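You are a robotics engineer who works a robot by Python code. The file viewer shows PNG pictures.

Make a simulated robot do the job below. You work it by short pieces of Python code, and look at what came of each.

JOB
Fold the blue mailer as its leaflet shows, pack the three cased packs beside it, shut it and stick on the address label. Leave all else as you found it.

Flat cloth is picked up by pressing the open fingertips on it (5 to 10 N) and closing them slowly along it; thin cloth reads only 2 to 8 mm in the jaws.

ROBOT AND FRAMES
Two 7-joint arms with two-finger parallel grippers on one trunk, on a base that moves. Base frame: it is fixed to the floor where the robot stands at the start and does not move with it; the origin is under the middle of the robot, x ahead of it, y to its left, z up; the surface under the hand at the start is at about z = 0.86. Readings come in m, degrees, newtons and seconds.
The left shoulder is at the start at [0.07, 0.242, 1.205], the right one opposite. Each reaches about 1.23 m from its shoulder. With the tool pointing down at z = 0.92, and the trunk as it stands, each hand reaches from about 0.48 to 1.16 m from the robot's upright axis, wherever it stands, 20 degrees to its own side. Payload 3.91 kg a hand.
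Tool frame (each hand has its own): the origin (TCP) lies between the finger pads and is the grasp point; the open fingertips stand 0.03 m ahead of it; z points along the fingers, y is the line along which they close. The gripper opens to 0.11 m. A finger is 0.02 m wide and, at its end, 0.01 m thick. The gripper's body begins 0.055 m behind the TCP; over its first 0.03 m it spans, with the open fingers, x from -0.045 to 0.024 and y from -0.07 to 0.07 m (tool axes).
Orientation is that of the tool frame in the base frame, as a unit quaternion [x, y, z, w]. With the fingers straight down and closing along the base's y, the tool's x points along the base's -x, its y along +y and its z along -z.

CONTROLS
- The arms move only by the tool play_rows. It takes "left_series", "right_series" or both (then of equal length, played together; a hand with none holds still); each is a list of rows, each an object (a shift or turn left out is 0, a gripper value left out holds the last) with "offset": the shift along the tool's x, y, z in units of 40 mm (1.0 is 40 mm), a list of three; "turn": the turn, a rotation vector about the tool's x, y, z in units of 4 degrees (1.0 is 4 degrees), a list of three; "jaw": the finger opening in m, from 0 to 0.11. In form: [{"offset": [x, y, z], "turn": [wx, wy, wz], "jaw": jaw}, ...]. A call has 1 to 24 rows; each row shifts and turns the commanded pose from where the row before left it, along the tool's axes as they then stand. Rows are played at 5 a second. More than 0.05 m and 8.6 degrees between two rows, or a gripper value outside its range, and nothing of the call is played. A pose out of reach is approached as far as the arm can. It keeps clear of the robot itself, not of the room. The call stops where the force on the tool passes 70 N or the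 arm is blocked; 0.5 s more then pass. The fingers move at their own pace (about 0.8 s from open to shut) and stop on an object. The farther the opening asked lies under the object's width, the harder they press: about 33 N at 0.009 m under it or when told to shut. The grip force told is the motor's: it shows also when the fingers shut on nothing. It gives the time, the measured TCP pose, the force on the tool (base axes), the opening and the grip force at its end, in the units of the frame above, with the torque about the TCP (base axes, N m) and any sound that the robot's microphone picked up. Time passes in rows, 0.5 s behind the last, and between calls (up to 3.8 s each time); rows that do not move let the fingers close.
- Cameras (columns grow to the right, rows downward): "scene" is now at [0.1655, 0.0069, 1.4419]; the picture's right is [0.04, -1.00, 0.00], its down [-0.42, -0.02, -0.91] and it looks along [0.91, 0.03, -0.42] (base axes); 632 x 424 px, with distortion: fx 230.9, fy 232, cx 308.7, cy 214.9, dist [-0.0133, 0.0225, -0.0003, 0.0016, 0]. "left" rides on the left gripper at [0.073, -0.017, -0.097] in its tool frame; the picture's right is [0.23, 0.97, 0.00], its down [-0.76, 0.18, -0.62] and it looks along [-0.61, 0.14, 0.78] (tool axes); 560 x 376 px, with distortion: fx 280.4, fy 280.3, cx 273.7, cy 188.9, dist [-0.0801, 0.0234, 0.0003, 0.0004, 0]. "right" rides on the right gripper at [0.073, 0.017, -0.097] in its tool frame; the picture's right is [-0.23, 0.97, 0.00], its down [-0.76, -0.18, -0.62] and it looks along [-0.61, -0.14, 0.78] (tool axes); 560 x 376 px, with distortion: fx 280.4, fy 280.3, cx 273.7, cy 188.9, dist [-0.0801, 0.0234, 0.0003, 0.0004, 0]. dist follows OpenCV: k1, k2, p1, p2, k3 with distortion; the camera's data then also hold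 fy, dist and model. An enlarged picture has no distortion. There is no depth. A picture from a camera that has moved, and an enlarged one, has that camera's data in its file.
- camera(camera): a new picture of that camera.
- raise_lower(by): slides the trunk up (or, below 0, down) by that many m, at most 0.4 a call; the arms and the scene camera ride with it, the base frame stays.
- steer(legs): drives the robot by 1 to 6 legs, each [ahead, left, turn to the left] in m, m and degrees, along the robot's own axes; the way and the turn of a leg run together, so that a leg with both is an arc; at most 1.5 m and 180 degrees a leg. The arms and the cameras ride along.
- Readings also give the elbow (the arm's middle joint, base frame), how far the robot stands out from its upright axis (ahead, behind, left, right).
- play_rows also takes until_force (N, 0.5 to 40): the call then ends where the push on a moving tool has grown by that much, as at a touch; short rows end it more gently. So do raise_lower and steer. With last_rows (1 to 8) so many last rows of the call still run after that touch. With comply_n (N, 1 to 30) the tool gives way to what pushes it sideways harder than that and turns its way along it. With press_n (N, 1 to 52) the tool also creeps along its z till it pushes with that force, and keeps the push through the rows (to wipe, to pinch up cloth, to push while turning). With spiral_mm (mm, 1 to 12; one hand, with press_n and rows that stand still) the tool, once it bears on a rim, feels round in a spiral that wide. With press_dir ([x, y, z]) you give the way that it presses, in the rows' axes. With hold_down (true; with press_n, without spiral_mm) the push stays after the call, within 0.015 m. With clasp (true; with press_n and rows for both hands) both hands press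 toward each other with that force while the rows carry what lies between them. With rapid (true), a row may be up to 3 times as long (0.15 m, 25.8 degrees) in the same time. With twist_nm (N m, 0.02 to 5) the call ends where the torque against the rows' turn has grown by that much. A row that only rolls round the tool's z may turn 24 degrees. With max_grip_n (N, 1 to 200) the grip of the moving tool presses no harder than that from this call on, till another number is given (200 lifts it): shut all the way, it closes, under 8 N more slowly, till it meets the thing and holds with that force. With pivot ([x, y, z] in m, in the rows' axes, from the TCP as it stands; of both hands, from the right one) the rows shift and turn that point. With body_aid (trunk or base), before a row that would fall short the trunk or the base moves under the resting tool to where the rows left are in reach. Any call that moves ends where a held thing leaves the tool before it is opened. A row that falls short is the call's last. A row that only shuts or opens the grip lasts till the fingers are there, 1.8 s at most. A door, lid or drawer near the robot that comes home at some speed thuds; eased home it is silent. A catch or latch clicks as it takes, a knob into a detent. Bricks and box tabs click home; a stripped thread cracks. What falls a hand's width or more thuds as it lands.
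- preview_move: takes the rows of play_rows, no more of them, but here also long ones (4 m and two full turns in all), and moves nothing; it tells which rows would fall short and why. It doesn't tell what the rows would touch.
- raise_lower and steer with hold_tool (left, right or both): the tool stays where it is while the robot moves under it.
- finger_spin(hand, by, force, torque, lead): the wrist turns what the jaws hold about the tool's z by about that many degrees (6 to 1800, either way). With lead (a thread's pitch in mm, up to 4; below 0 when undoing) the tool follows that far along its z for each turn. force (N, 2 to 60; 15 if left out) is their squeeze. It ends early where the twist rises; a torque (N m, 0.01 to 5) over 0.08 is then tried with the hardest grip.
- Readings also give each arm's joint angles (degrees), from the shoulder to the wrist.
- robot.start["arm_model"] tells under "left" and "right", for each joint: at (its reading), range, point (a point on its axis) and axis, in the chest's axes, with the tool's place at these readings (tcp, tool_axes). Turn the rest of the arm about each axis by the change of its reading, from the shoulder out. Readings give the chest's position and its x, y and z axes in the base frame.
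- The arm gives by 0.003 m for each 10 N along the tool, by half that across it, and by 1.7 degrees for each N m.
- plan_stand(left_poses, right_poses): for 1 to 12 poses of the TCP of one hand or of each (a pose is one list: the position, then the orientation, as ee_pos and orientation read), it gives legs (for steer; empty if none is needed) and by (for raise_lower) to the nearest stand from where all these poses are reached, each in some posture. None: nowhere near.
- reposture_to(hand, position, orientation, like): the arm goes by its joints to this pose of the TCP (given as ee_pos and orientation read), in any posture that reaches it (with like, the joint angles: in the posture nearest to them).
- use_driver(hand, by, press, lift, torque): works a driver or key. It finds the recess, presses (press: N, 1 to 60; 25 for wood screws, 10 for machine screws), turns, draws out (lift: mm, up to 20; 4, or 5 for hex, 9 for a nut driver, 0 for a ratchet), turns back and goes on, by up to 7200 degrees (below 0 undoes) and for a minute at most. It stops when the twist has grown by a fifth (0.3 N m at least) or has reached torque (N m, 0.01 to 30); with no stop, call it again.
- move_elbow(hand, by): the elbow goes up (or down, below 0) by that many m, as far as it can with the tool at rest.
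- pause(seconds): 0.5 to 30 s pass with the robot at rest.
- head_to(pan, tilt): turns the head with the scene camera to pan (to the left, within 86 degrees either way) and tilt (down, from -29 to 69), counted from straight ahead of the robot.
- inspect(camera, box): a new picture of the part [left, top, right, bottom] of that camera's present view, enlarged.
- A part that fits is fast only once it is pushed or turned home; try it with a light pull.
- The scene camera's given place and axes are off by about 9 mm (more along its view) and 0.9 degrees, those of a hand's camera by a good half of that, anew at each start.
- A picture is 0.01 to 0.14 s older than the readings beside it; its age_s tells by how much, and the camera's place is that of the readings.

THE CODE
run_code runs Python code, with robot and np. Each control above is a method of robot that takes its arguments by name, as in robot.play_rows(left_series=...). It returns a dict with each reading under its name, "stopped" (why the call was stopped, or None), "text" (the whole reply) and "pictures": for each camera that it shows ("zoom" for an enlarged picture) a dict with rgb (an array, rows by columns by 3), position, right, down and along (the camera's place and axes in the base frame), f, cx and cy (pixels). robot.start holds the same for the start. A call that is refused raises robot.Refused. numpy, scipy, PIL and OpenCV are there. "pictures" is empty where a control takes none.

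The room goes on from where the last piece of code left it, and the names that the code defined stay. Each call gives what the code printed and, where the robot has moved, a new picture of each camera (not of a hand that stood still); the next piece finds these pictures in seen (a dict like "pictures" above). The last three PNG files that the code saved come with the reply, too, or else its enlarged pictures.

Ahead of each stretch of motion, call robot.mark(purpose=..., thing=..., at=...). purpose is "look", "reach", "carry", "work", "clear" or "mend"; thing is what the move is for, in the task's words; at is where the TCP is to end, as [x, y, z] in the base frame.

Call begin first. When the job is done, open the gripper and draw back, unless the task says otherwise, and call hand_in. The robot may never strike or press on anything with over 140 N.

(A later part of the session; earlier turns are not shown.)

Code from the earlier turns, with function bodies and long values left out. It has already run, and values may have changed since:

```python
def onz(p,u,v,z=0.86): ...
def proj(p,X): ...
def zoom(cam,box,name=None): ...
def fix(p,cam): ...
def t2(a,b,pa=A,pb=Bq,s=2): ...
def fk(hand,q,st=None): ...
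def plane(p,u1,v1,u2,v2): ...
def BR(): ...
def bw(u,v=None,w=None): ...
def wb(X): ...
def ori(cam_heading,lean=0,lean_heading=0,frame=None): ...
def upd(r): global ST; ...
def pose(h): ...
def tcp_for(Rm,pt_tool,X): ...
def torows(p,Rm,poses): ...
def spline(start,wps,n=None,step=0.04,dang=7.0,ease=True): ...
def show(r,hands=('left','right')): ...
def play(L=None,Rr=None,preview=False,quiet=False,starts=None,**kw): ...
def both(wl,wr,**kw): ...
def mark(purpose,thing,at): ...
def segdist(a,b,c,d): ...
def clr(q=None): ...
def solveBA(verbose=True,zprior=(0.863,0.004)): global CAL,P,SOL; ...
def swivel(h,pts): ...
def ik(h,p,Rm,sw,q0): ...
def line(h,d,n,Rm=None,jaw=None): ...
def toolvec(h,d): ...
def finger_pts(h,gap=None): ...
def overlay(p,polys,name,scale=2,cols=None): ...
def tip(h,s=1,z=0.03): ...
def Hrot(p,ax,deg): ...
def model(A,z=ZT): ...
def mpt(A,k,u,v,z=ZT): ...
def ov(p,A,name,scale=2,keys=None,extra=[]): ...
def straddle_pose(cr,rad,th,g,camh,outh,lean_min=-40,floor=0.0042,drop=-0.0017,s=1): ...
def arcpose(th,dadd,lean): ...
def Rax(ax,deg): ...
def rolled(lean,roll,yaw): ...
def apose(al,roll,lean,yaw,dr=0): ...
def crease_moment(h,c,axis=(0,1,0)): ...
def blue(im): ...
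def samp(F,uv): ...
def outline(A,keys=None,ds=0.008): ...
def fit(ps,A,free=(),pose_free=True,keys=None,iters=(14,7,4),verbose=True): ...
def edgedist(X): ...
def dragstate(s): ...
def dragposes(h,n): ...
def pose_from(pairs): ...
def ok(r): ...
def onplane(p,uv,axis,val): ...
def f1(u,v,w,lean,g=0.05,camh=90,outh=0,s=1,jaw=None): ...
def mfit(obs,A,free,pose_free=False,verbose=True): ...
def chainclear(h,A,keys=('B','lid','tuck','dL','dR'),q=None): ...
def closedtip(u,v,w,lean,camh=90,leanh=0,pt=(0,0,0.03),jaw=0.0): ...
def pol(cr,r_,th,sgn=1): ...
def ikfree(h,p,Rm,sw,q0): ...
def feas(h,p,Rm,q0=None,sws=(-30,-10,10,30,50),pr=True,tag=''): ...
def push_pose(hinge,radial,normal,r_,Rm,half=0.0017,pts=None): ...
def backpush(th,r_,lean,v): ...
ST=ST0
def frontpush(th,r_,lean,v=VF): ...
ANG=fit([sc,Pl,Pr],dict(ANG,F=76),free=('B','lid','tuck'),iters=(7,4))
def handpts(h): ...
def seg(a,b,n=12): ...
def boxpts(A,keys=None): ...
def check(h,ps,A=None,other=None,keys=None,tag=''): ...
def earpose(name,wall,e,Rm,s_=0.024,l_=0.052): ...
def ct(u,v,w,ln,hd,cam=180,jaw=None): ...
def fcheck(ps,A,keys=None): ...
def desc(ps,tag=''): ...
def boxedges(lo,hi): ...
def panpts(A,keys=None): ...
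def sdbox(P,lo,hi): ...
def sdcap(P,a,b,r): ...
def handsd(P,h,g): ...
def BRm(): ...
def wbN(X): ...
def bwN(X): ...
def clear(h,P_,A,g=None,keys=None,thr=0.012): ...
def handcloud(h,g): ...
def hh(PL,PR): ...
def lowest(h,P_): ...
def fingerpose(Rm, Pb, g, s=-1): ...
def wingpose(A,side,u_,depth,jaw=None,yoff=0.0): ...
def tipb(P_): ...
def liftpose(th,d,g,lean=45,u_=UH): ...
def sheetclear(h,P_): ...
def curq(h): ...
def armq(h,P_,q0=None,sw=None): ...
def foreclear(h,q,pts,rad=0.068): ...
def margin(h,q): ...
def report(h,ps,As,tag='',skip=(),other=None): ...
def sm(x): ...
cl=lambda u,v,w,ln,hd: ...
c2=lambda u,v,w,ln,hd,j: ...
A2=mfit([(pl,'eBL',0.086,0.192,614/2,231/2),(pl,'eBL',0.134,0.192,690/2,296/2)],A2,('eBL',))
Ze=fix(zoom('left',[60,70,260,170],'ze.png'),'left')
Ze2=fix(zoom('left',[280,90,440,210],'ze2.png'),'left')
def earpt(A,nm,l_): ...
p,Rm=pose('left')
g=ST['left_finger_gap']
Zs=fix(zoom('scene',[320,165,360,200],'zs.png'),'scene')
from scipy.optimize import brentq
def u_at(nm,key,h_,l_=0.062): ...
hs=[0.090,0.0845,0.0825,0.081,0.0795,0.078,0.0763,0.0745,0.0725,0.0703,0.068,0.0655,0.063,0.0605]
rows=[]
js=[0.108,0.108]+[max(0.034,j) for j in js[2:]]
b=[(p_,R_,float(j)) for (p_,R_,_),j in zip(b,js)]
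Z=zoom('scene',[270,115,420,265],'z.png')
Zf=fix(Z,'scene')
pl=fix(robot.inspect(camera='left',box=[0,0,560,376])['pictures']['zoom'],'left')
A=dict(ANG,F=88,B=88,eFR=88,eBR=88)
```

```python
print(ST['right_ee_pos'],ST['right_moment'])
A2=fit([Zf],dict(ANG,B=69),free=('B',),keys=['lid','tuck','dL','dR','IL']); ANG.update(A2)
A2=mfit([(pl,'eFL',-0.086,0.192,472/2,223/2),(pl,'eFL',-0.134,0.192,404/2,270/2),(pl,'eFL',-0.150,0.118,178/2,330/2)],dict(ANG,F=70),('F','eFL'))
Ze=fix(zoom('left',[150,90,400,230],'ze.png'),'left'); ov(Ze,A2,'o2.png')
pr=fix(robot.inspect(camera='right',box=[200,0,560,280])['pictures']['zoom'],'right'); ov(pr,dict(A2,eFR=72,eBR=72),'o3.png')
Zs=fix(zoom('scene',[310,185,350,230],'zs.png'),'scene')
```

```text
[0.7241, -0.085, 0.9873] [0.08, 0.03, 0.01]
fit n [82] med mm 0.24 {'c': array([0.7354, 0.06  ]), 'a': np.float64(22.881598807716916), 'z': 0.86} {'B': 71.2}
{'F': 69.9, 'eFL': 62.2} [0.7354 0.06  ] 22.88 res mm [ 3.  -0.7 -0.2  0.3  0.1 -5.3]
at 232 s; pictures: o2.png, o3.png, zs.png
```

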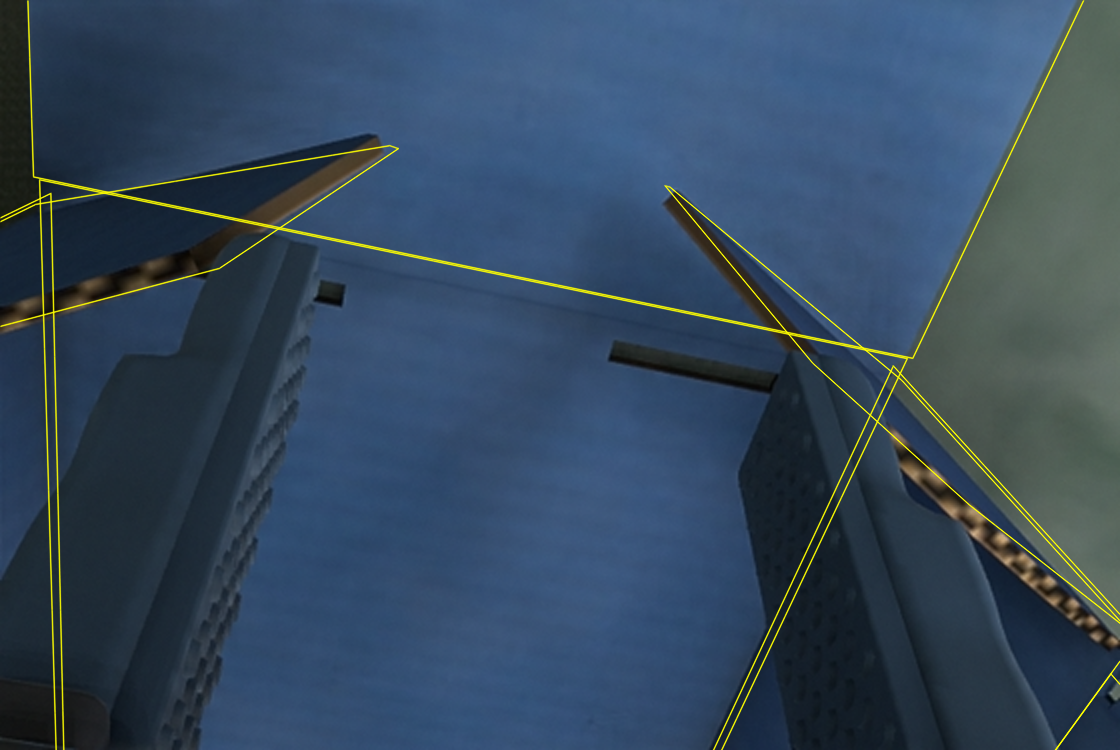

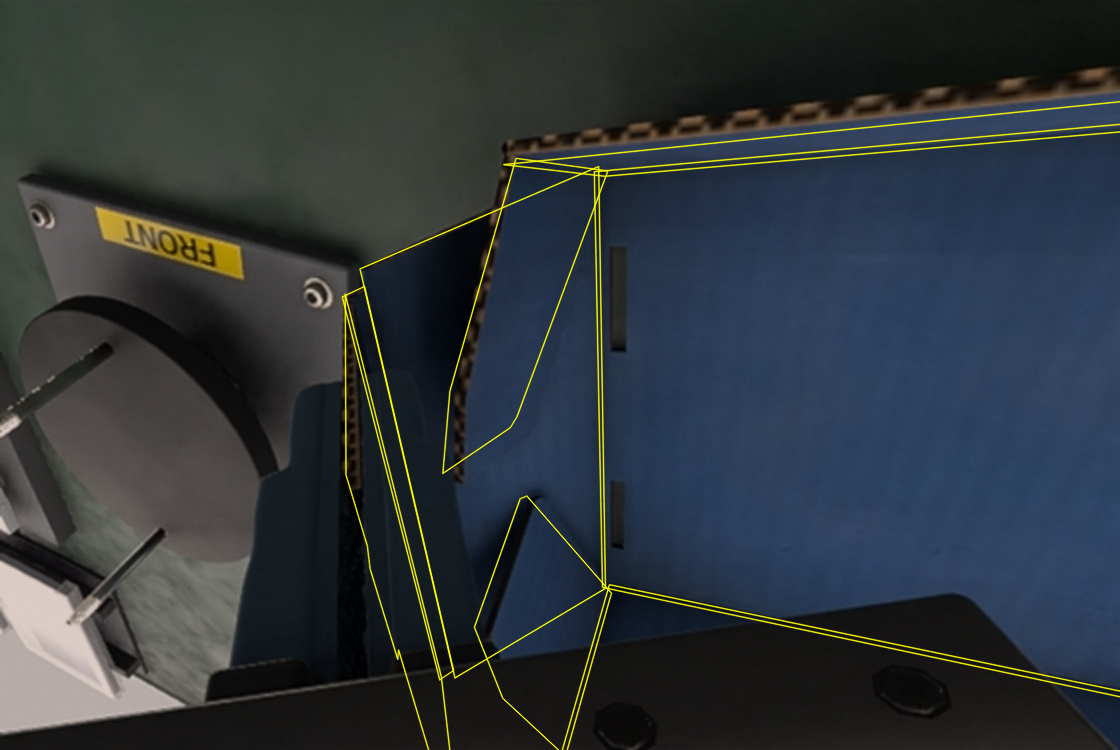

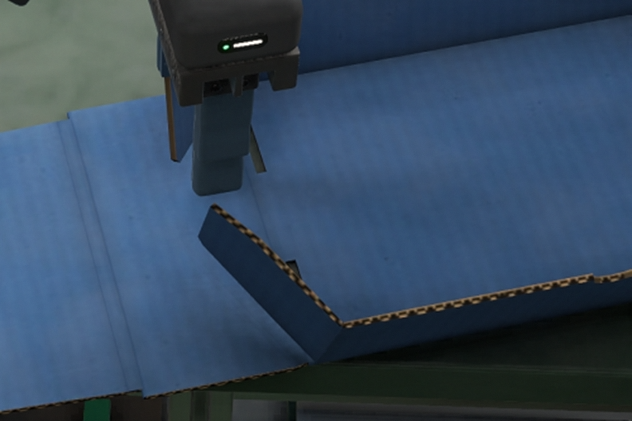

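```python
b=[c2(0.002,0.148,0.083,0,90,0.055),c2(0.003,0.146,0.089,0,90,0.11),c2(0.004,0.1445,0.089,0,90,0.11)]
mark('mend','left ears (hold the walls upright)',b[-1][0])
r=ok(play(L=b))
Z=zoom('scene',[270,115,420,265],'z.png'); Zf=fix(Z,'scene')
pl=fix(robot.inspect(camera='left',box=[0,0,560,376])['pictures']['zoom'],'left')
A2=fit([Zf],dict(ANG,B=63,F=68),free=('B',),keys=['lid','tuck','dL','dR','IL']); ANG.update(A2)
ov(Zf,ANG,'o1.png'); ov(pl,ANG,'o2.png')
Zs=fix(zoom('scene',[310,185,350,230],'zs.png'),'scene'); ov(Zs,ANG,'o3.png')
```

```text
t 233.6 stopped: None
  left TCP(box) [0.0043 0.1454 0.1187] z [-0.0039  0.0022 -1.    ] F(box) [-0.2 -0.2 -0.2] gap 0.1093 grip 0.0 q [82.5, 31.4, -113.3, 101.4, 76.8, -64.8, 7.3] elb [0.5095, 0.6149, 1.3943]
  right TCP(box) [-0.0667 -0.1293  0.1272] z [ 0.0078 -0.5073 -0.8618] F(box) [-0.7 -0.8 -0.5] gap 0.0024 grip 32.5 q [90.5, 30.4, -126.9, 101.3, -117.7, 78.8, -121.0] elb [0.5221, -0.369, 1.4547]
  > left joints allow a turn about the tool's z of: [180.0, -170.0]
  > stops so far: 2, the hardest at 138 N
fit n [85] med mm 0.25 {'c': array([0.7347, 0.0597]), 'a': np.float64(22.715019194056623), 'z': 0.86} {'B': 63.2}
at 234 s; pictures: scene, left, o2.png, zs.png, o3.png
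```

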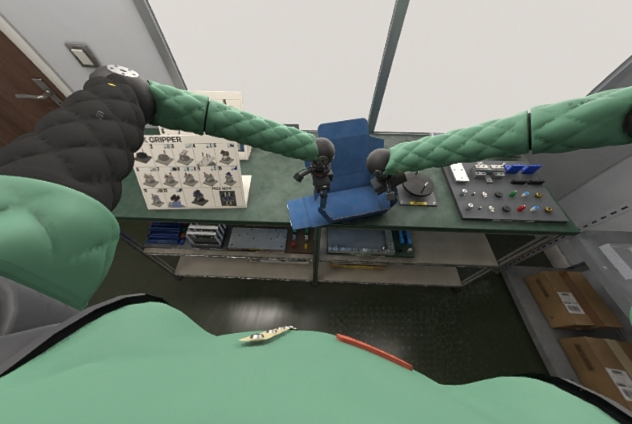

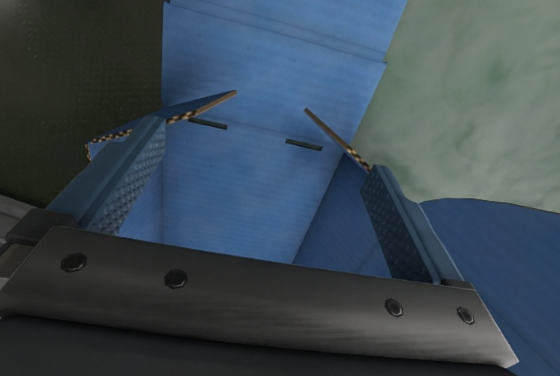

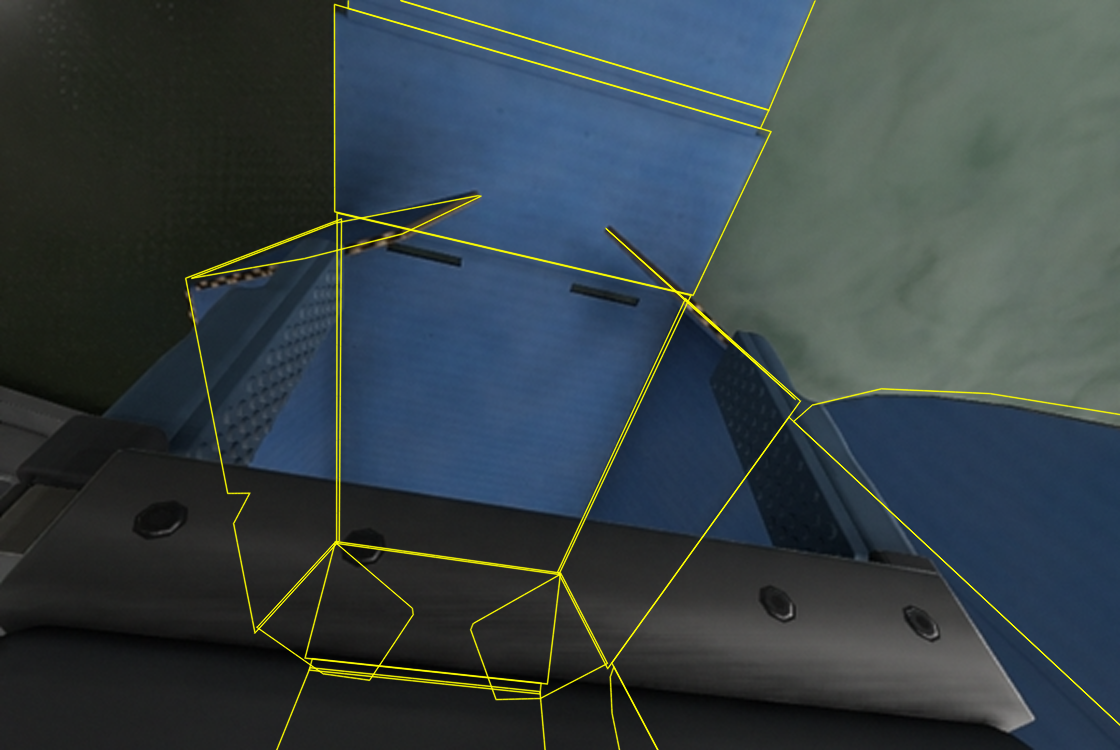

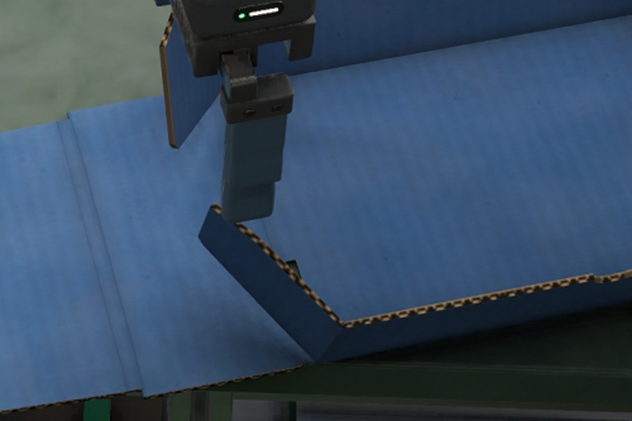

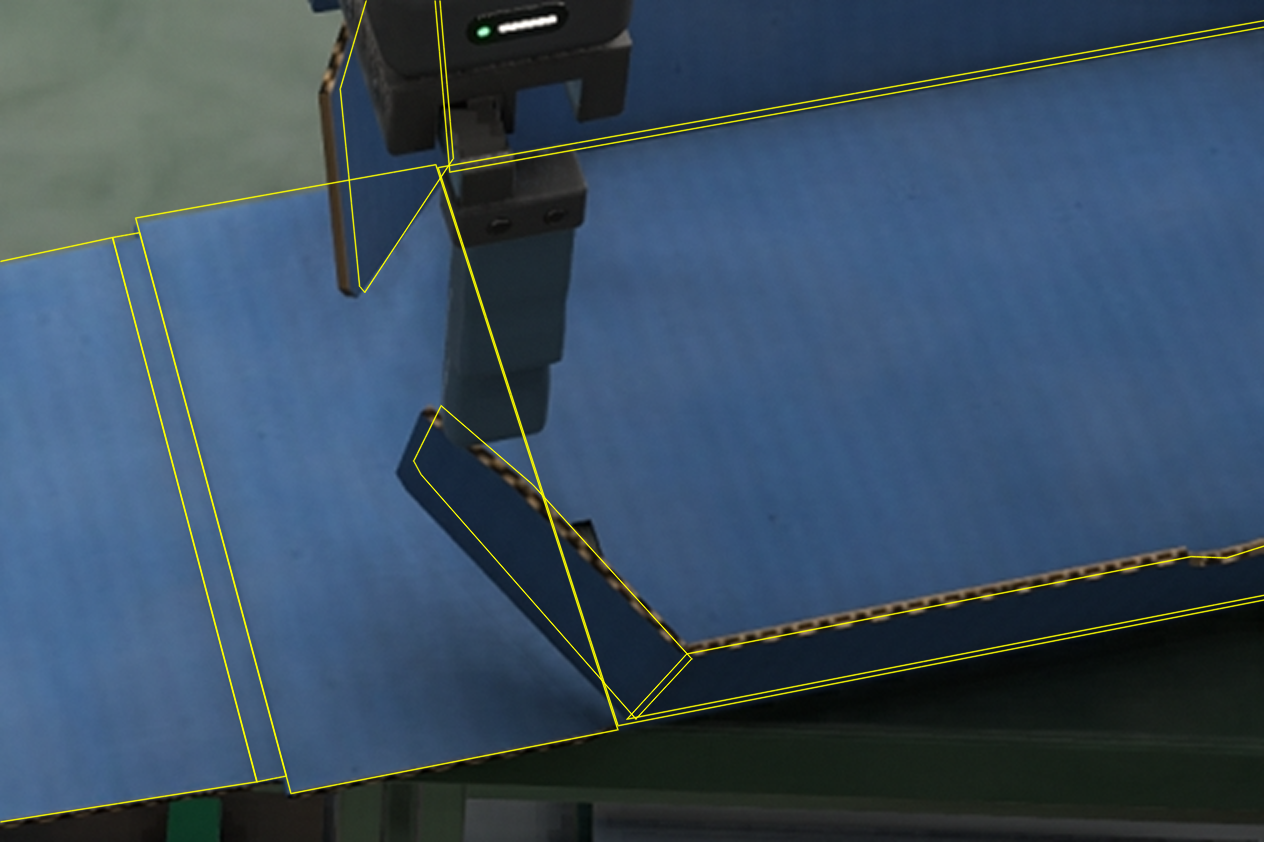

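```python
ANG.update(F=69,eFL=60,eBL=59)
hs=[0.083,0.0805,0.079,0.0775,0.076,0.0745,0.0728,0.071,0.069,0.067,0.0652]
rows=[]
for h_ in hs:
    uf,xf=u_at('eFL','F',h_+0.0012,0.053); ub,xb=u_at('eBL','B',h_+0.0012,0.053)
    uf+=0.0045; ub-=0.0045
    rows.append(((uf+ub)/2,h_,min(0.11,ub-uf-0.01),xf,xb))
print(np.round(rows,4))
js=[float(x[2]) for x in rows]; prev=0.11
for i in range(len(js)):
    if abs(js[i]-prev)<0.0031: js[i]=prev
    prev=js[i]
b=[c2(u_,0.146,h_,0,90,j) for (u_,h_,_,_,_),j in zip(rows,js)]
mark('work','left ears (hold the walls upright)',b[-1][0])
r=play(L=b,until_force=20)
Z=zoom('scene',[270,115,420,265],'z.png'); Zf=fix(Z,'scene')
pl=fix(robot.inspect(camera='left',box=[0,0,560,376])['pictures']['zoom'],'left')
A=dict(ANG,F=88,B=88,eFR=88,eBR=88)
ov(Zf,A,'o1.png'); ov(pl,A,'o2.png')
```

```text
[[ 0.0041  0.083   0.1095 69.     63.2   ]
 [ 0.0041  0.0805  0.1095 69.     63.2   ]
 [ 0.0038  0.079   0.1089 69.     63.6912]
 [ 0.0005  0.0775  0.1006 69.6496 69.173 ]
 [ 0.0004  0.076   0.0904 73.3953 73.0839]
 [ 0.0004  0.0745  0.0822 76.5251 76.3074]
 [ 0.0003  0.0728  0.0742 79.6208 79.4729]
 [ 0.0003  0.071   0.0669 82.5467 82.4509]
 [ 0.0003  0.069   0.0597 85.4965 85.4437]
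 [ 0.0002  0.067   0.0533 88.2107 88.1913]
 [ 0.0002  0.0652  0.048  90.4968 90.5019]]
t 236.2 stopped: None
  left TCP(box) [0.0007 0.1468 0.0969] z [-0.0005  0.0044 -1.    ] F(box) [-2.1  1.6  4. ] gap 0.0481 grip 0.0 q [80.8, 30.8, -113.7, 100.3, 75.3, -63.9, 7.1] elb [0.5123, 0.6111, 1.3827]
  right TCP(box) [-0.0654 -0.1295  0.1271] z [ 0.0041 -0.5084 -0.8611] F(box) [ 0.7 -0.1  0.2] gap 0.0024 grip 33.2 q [90.5, 30.3, -126.9, 101.0, -117.5, 78.9, -121.0] elb [0.5248, -0.3706, 1.4577]
  > left joints allow a turn about the tool's z of: [180.0, -170.0]
  > stops so far: 2, the hardest at 138 N
at 236 s; pictures: scene, left, z.png, o1.png, o2.png
```

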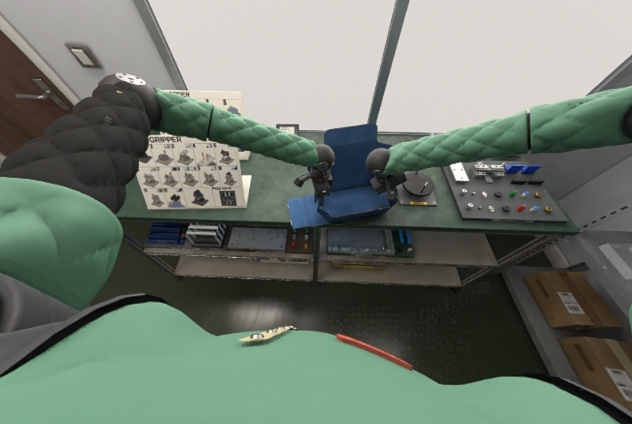

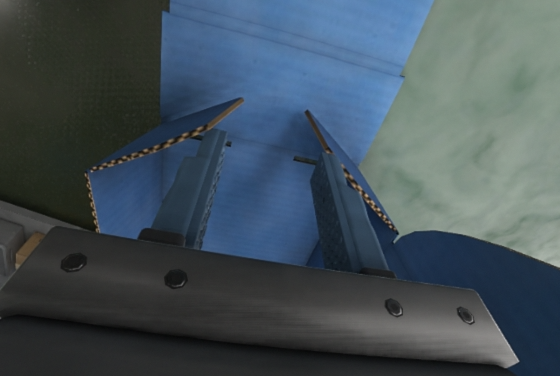

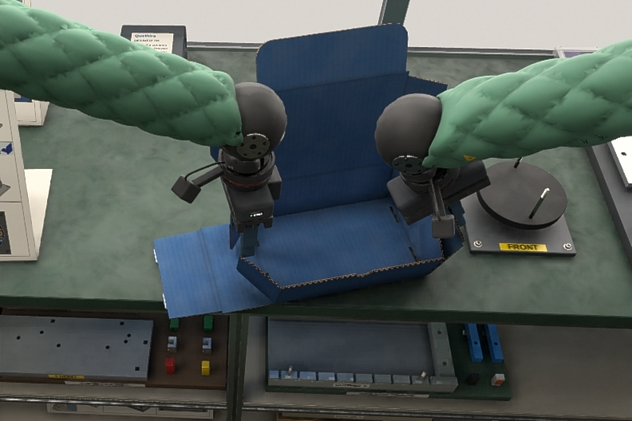

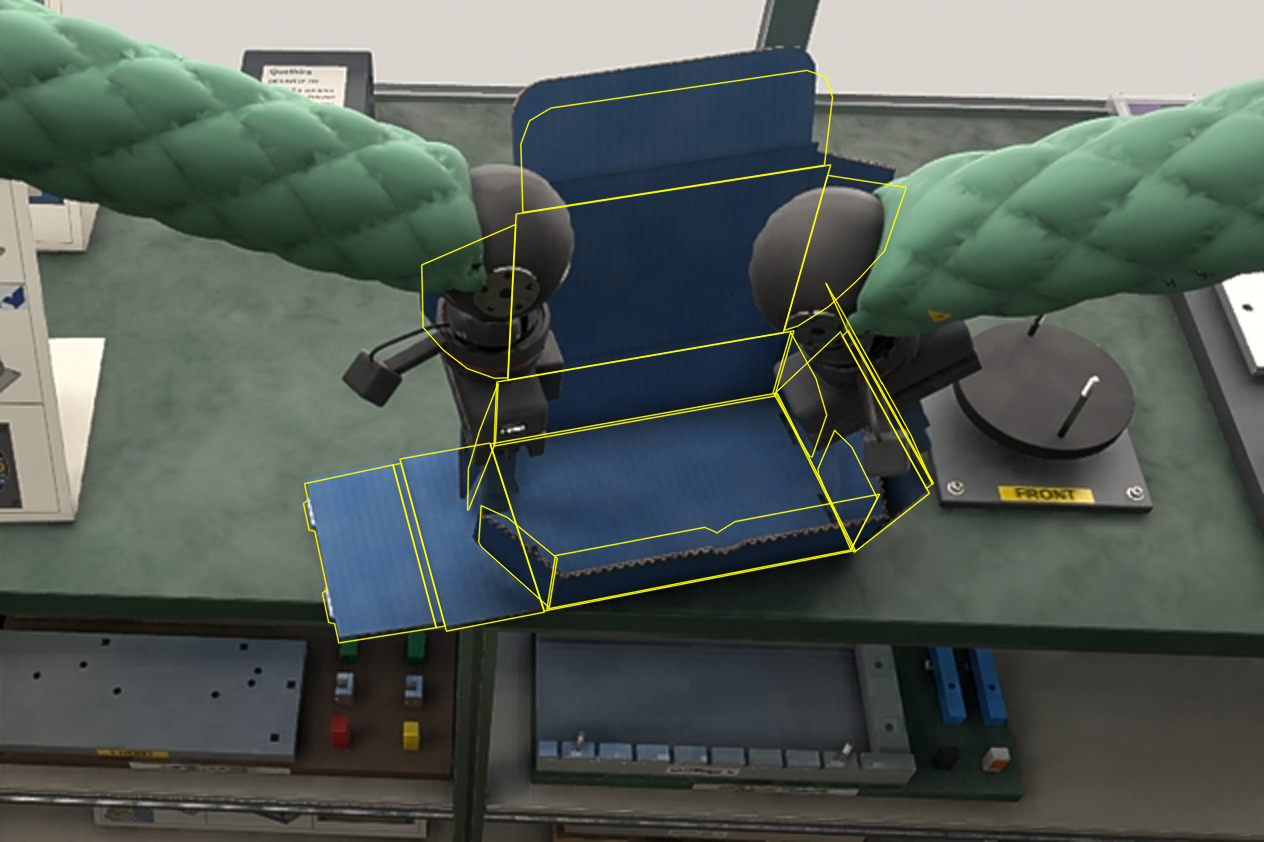

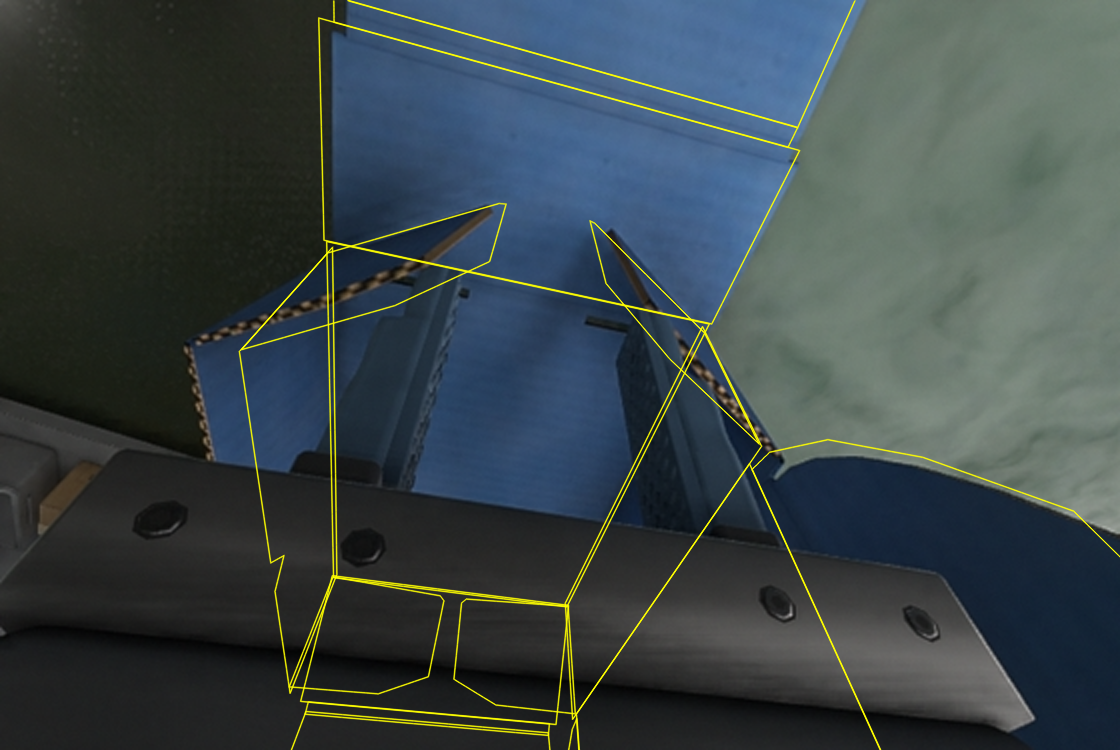

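```python
A2=fit([Zf],dict(ANG,B=81,F=77),free=('B',),keys=['lid','tuck','dL','dR','IL']); ANG.update(A2,eFL=54,eBL=56,eFR=78,eBR=82)
Ze=fix(zoom('left',[150,90,400,230],'ze.png'),'left'); ov(Ze,ANG,'o2.png')
pr=fix(robot.inspect(camera='right',box=[200,0,560,280])['pictures']['zoom'],'right'); ov(pr,ANG,'o3.png')
Zs=fix(zoom('scene',[310,185,350,230],'zs.png'),'scene'); ov(Zs,ANG,'o1.png')
```

```text
fit n [77] med mm 0.2 {'c': array([0.7372, 0.0594]), 'a': np.float64(22.396360422932837), 'z': 0.86} {'B': 82.2}
at 236 s; pictures: o3.png, zs.png, o1.png
```

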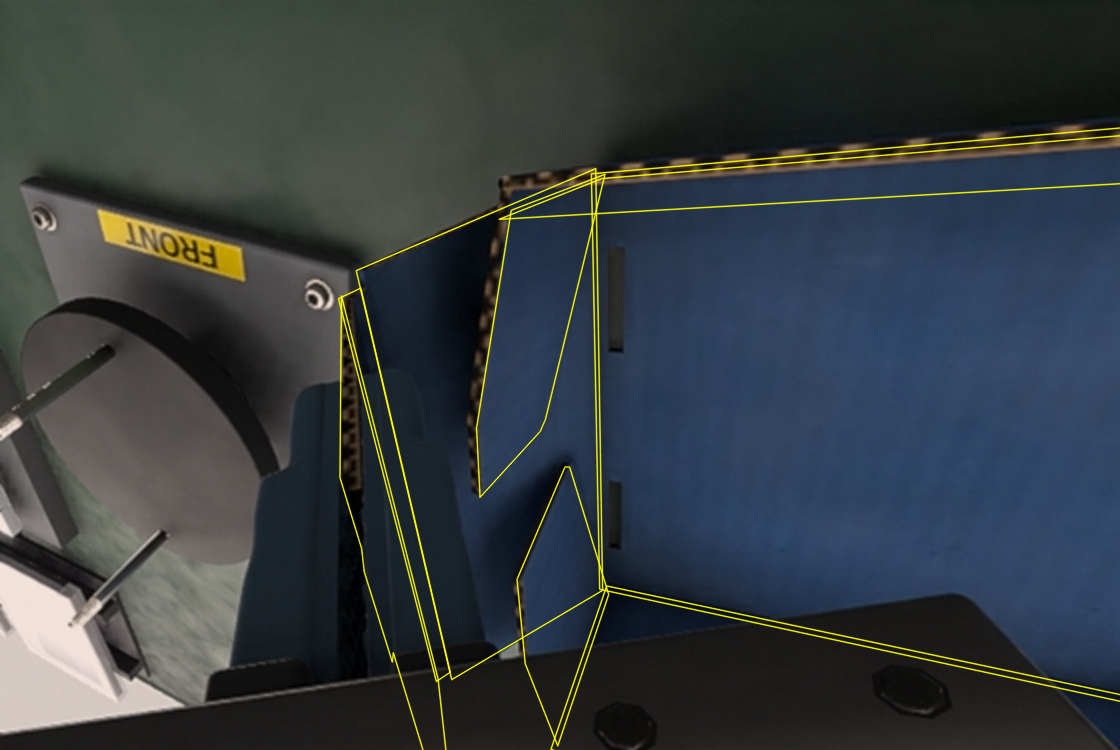

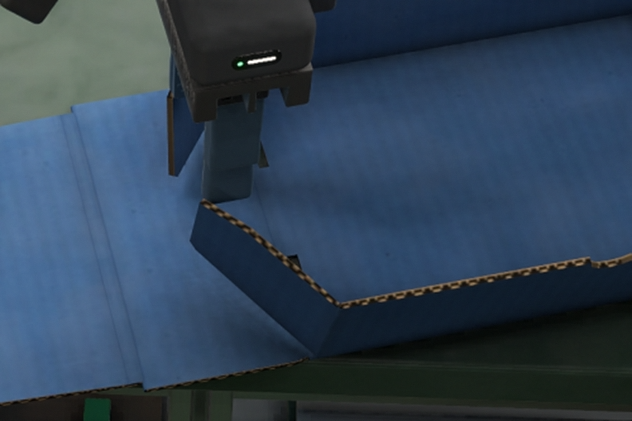

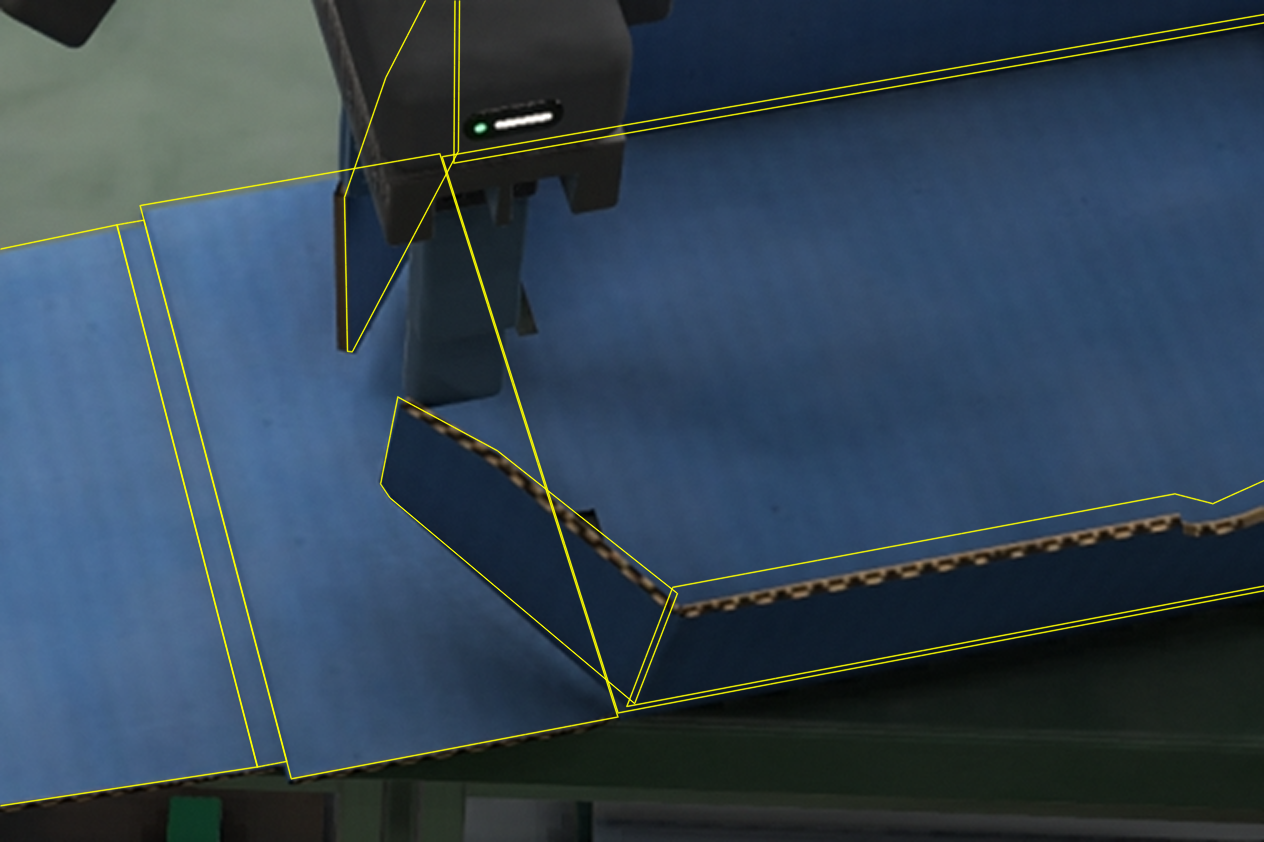

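```python
c3=lambda u,v,w,ln,hd,cam,j: ct(u,v,w,ln,hd,cam=cam,jaw=j)
W=[c3(0.004,0.146,0.088,1,180,96,0.048),c3(0.02,0.143,0.102,5,180,135,0.06),c3(0.038,0.138,0.097,10,180,180,0.06)]
b=spline(pose('left'),W,step=0.02,dang=8)
report('left',b,[dict(ANG,B=72,F=74)]*len(b),'go',other=pose('right'))
mark('mend','back left ear (pinch it to hold the back wall)',b[-1][0])
r=ok(play(L=b))
Z=zoom('scene',[270,115,420,265],'z.png'); Zf=fix(Z,'scene')
pl=fix(robot.inspect(camera='left',box=[0,0,560,376])['pictures']['zoom'],'left')
A2=fit([Zf],dict(ANG,B=66,F=73),free=('B',),keys=['lid','tuck','dL','dR','IL']); ANG.update(A2,eFL=58,eBL=58)
ov(Zf,ANG,'o1.png'); ov(pl,ANG,'o2.png')
```

```text
go 0 [0.001 0.147 0.08 ] {'f-/eFL': 9.9, 'f+/eBL': 6.9} sheet 254 206 lid-fore 108 marg 34 [81, 31, -113, 99, 76, -64, 9] 58
go 1 [0.006 0.145 0.09 ] {} sheet 264 210 lid-fore 112 marg 34 [82, 31, -113, 100, 76, -64, 16] 58
go 2 [0.009 0.145 0.095] {} sheet 272 211 lid-fore 114 marg 34 [82, 31, -113, 100, 75, -65, 24] 58
go 3 [0.013 0.144 0.098] {} sheet 269 213 lid-fore 116 marg 34 [82, 31, -113, 100, 74, -65, 32] 58
go 4 [0.016 0.144 0.101] {} sheet 267 214 lid-fore 117 marg 34 [83, 31, -113, 100, 74, -65, 40] 57
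go 5 [0.018 0.143 0.102] {} sheet 267 214 lid-fore 117 marg 34 [83, 31, -113, 100, 73, -65, 49] 56
go 6 [0.022 0.143 0.102] {} sheet 267 215 lid-fore 117 marg 34 [83, 31, -113, 100, 72, -65, 57] 55
go 7 [0.025 0.142 0.102] {} sheet 269 214 lid-fore 117 marg 34 [83, 31, -113, 100, 71, -65, 65] 55
go 8 [0.028 0.141 0.102] {} sheet 271 214 lid-fore 117 marg 34 [83, 31, -113, 100, 70, -65, 74] 54
go 9 [0.031 0.14  0.101] {} sheet 267 214 lid-fore 116 marg 34 [82, 31, -113, 100, 69, -65, 82] 53
go 10 [0.034 0.139 0.1  ] {} sheet 262 214 lid-fore 115 marg 34 [82, 31, -113, 100, 68, -66, 90] 51
go 11 [0.037 0.138 0.098] {} sheet 259 213 lid-fore 114 marg 34 [82, 30, -113, 100, 67, -66, 97] 50
go 12 [0.038 0.138 0.097] {} sheet 258 213 lid-fore 113 marg 34 [82, 30, -113, 100, 67, -66, 100] 49
t 239.2 stopped: None
  left TCP(box) [0.032  0.1372 0.1259] z [ 0.1731 -0.0074 -0.9849] F(box) [0.5 0.3 0.4] gap 0.0602 grip 0.1 q [76.8, 32.6, -105.1, 101.4, 62.7, -71.5, 99.2] elb [0.5003, 0.6249, 1.3539]
  right TCP(box) [-0.0671 -0.1285  0.1273] z [ 0.0101 -0.5053 -0.8629] F(box) [ 0.5 -0.2 -0.8] gap 0.0024 grip 33.0 q [90.7, 30.5, -126.9, 101.4, -117.6, 78.9, -121.0] elb [0.5221, -0.3712, 1.4535]
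  > left joints allow a turn about the tool's z of: [280.0, -80.0]
  > stops so far: 2, the hardest at 138 N
fit n [84] med mm 0.25 {'c': array([0.7355, 0.0591]), 'a': np.float64(22.625412683625214), 'z': 0.86} {'B': 62.8}
at 239 s; pictures: scene, left, z.png, o1.png, o2.png
```

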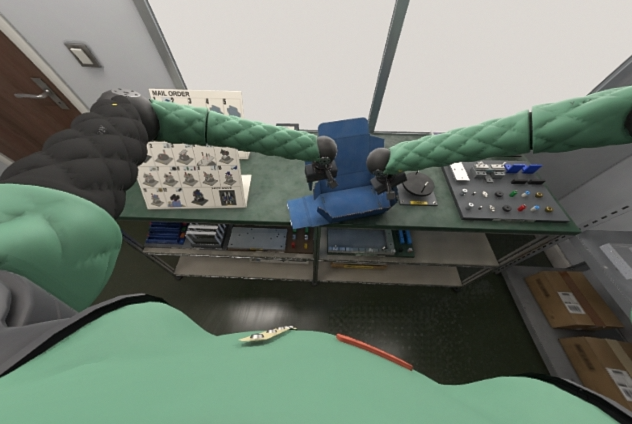

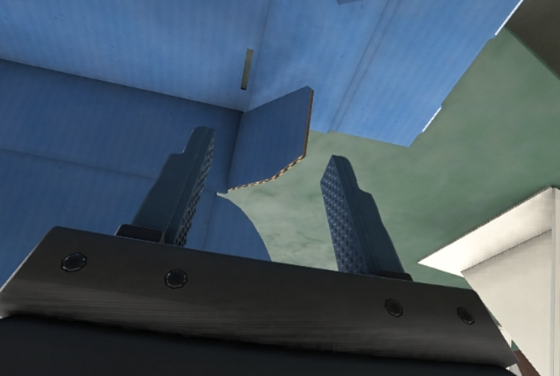

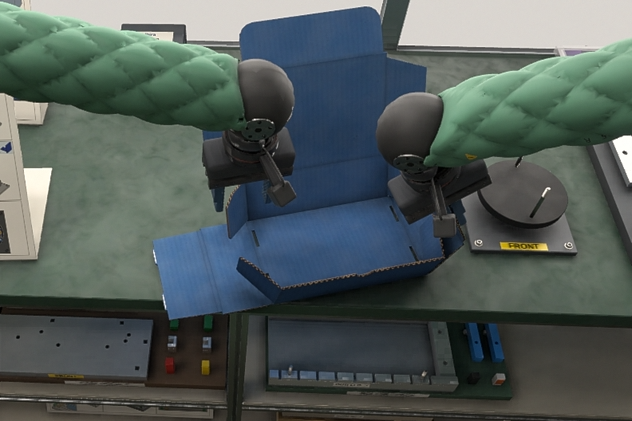

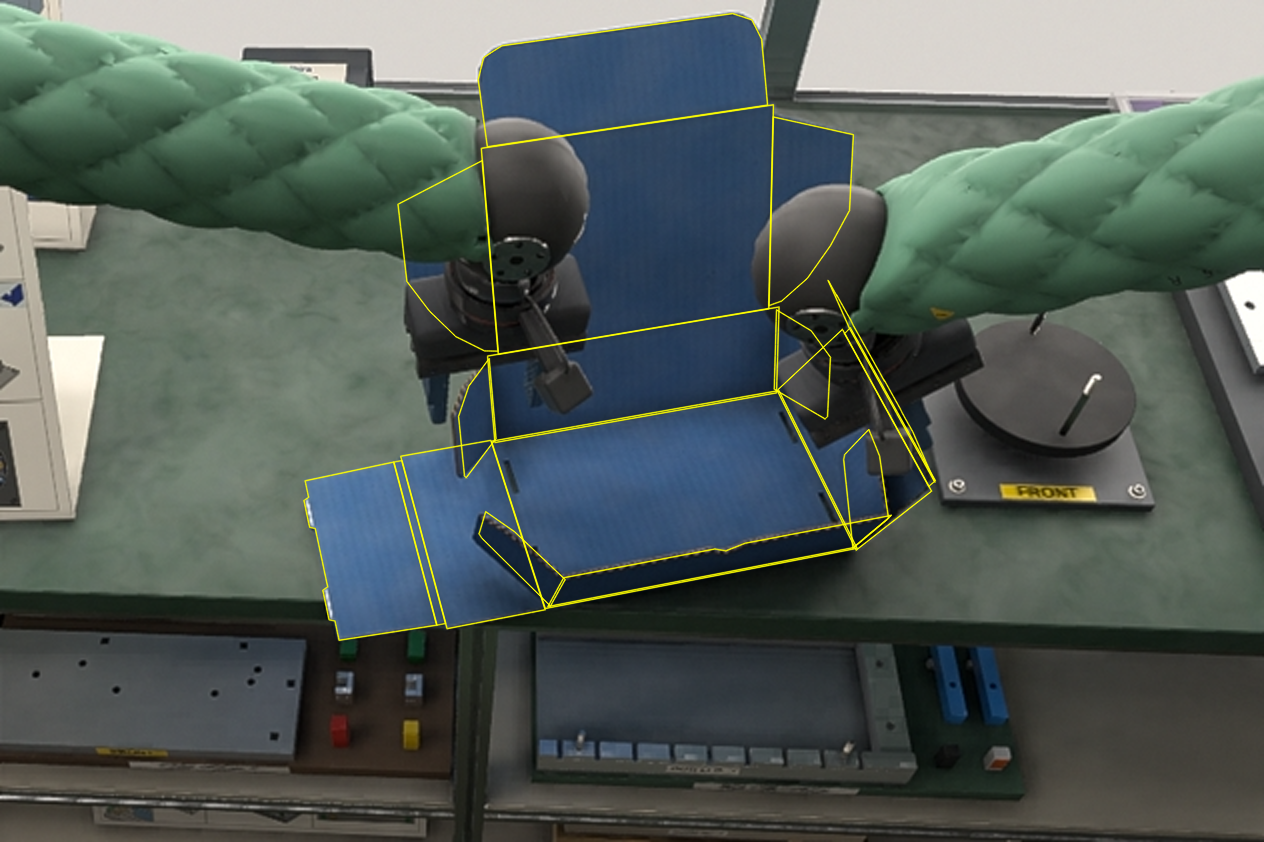

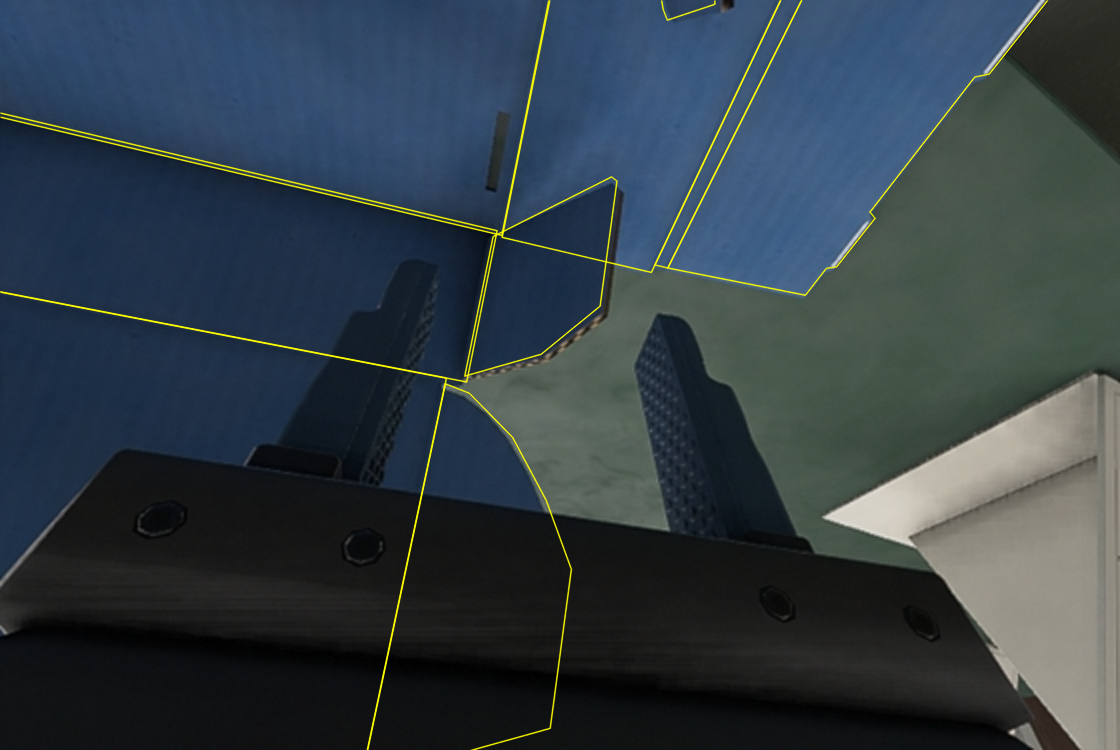

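```python
W=[c3(0.047,0.136,0.068,10,180,180,0.06),c3(0.052,0.129,0.046,10,180,180,0.06),c3(0.052,0.118,0.043,10,180,180,0.06)]
b=spline(pose('left'),W,step=0.018)
report('left',b,[ANG]*len(b),'go',other=pose('right'))
b=b+[(b[-1][0],b[-1][1],0.0)]
mark('reach','back left ear (pinch it to hold the back wall)',b[-1][0])
r=ok(play(L=b))
Z=zoom('scene',[270,115,420,265],'z.png'); Zf=fix(Z,'scene')
A2=fit([Zf],dict(ANG,eBL=90),free=('B',),keys=['lid','tuck','dL','dR','IL']); ANG.update(A2)
ov(Zf,ANG,'o1.png')
print(tip('left',0),tip('right',0))
```

```text
go 0 [0.042 0.137 0.087] {'f+/eBL': 11.8} sheet 256 199 lid-fore 140 marg 42 [76, 32, -105, 99, 63, -71, 98] 50
go 1 [0.046 0.136 0.071] {'f+/eBL': 7.4} sheet 254 193 lid-fore 127 marg 42 [75, 32, -105, 97, 62, -70, 97] 49
go 2 [0.05  0.133 0.053] {'f+/eBL': 3.8} sheet 255 186 lid-fore 115 marg 42 [74, 31, -105, 95, 62, -69, 97] 48
go 3 [0.052 0.126 0.044] {'f+/eBL': -3.2} sheet 260 184 lid-fore 109 marg 42 [73, 30, -105, 94, 62, -68, 96] 43
go 4 [0.052 0.118 0.043] {'f+/eBL': -7.5} sheet 268 186 lid-fore 109 marg 41 [73, 29, -106, 93, 62, -68, 96] 36
t 241.5 stopped: None
  left TCP(box) [0.0474 0.1167 0.0725] z [ 0.1727  0.0001 -0.985 ] F(box) [0.4 0.  2.3] gap 0.0021 grip 33.5 q [73.9, 28.8, -106.4, 94.2, 61.5, -68.4, 97.6] elb [0.5055, 0.5939, 1.3252]
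  right TCP(box) [-0.0661 -0.1287  0.1272] z [ 0.006  -0.5035 -0.864 ] F(box) [ 0.4  0.7 -0.4] gap 0.0024 grip 33.2 q [90.5, 30.4, -126.9, 101.2, -117.6, 78.8, -121.0] elb [0.5231, -0.369, 1.4558]
  > left joints allow a turn about the tool's z of: [280.0, -130.0]
  > stops so far: 2, the hardest at 138 N
fit n [85] med mm 0.3 {'c': array([0.7359, 0.0608]), 'a': np.float64(22.684669151371548), 'z': 0.86} {'B': 59.2}
[0.0516 0.1152 0.043 ] [-0.0671 -0.1452  0.1013]
at 242 s; pictures: scene, left, z.png, o1.png
```

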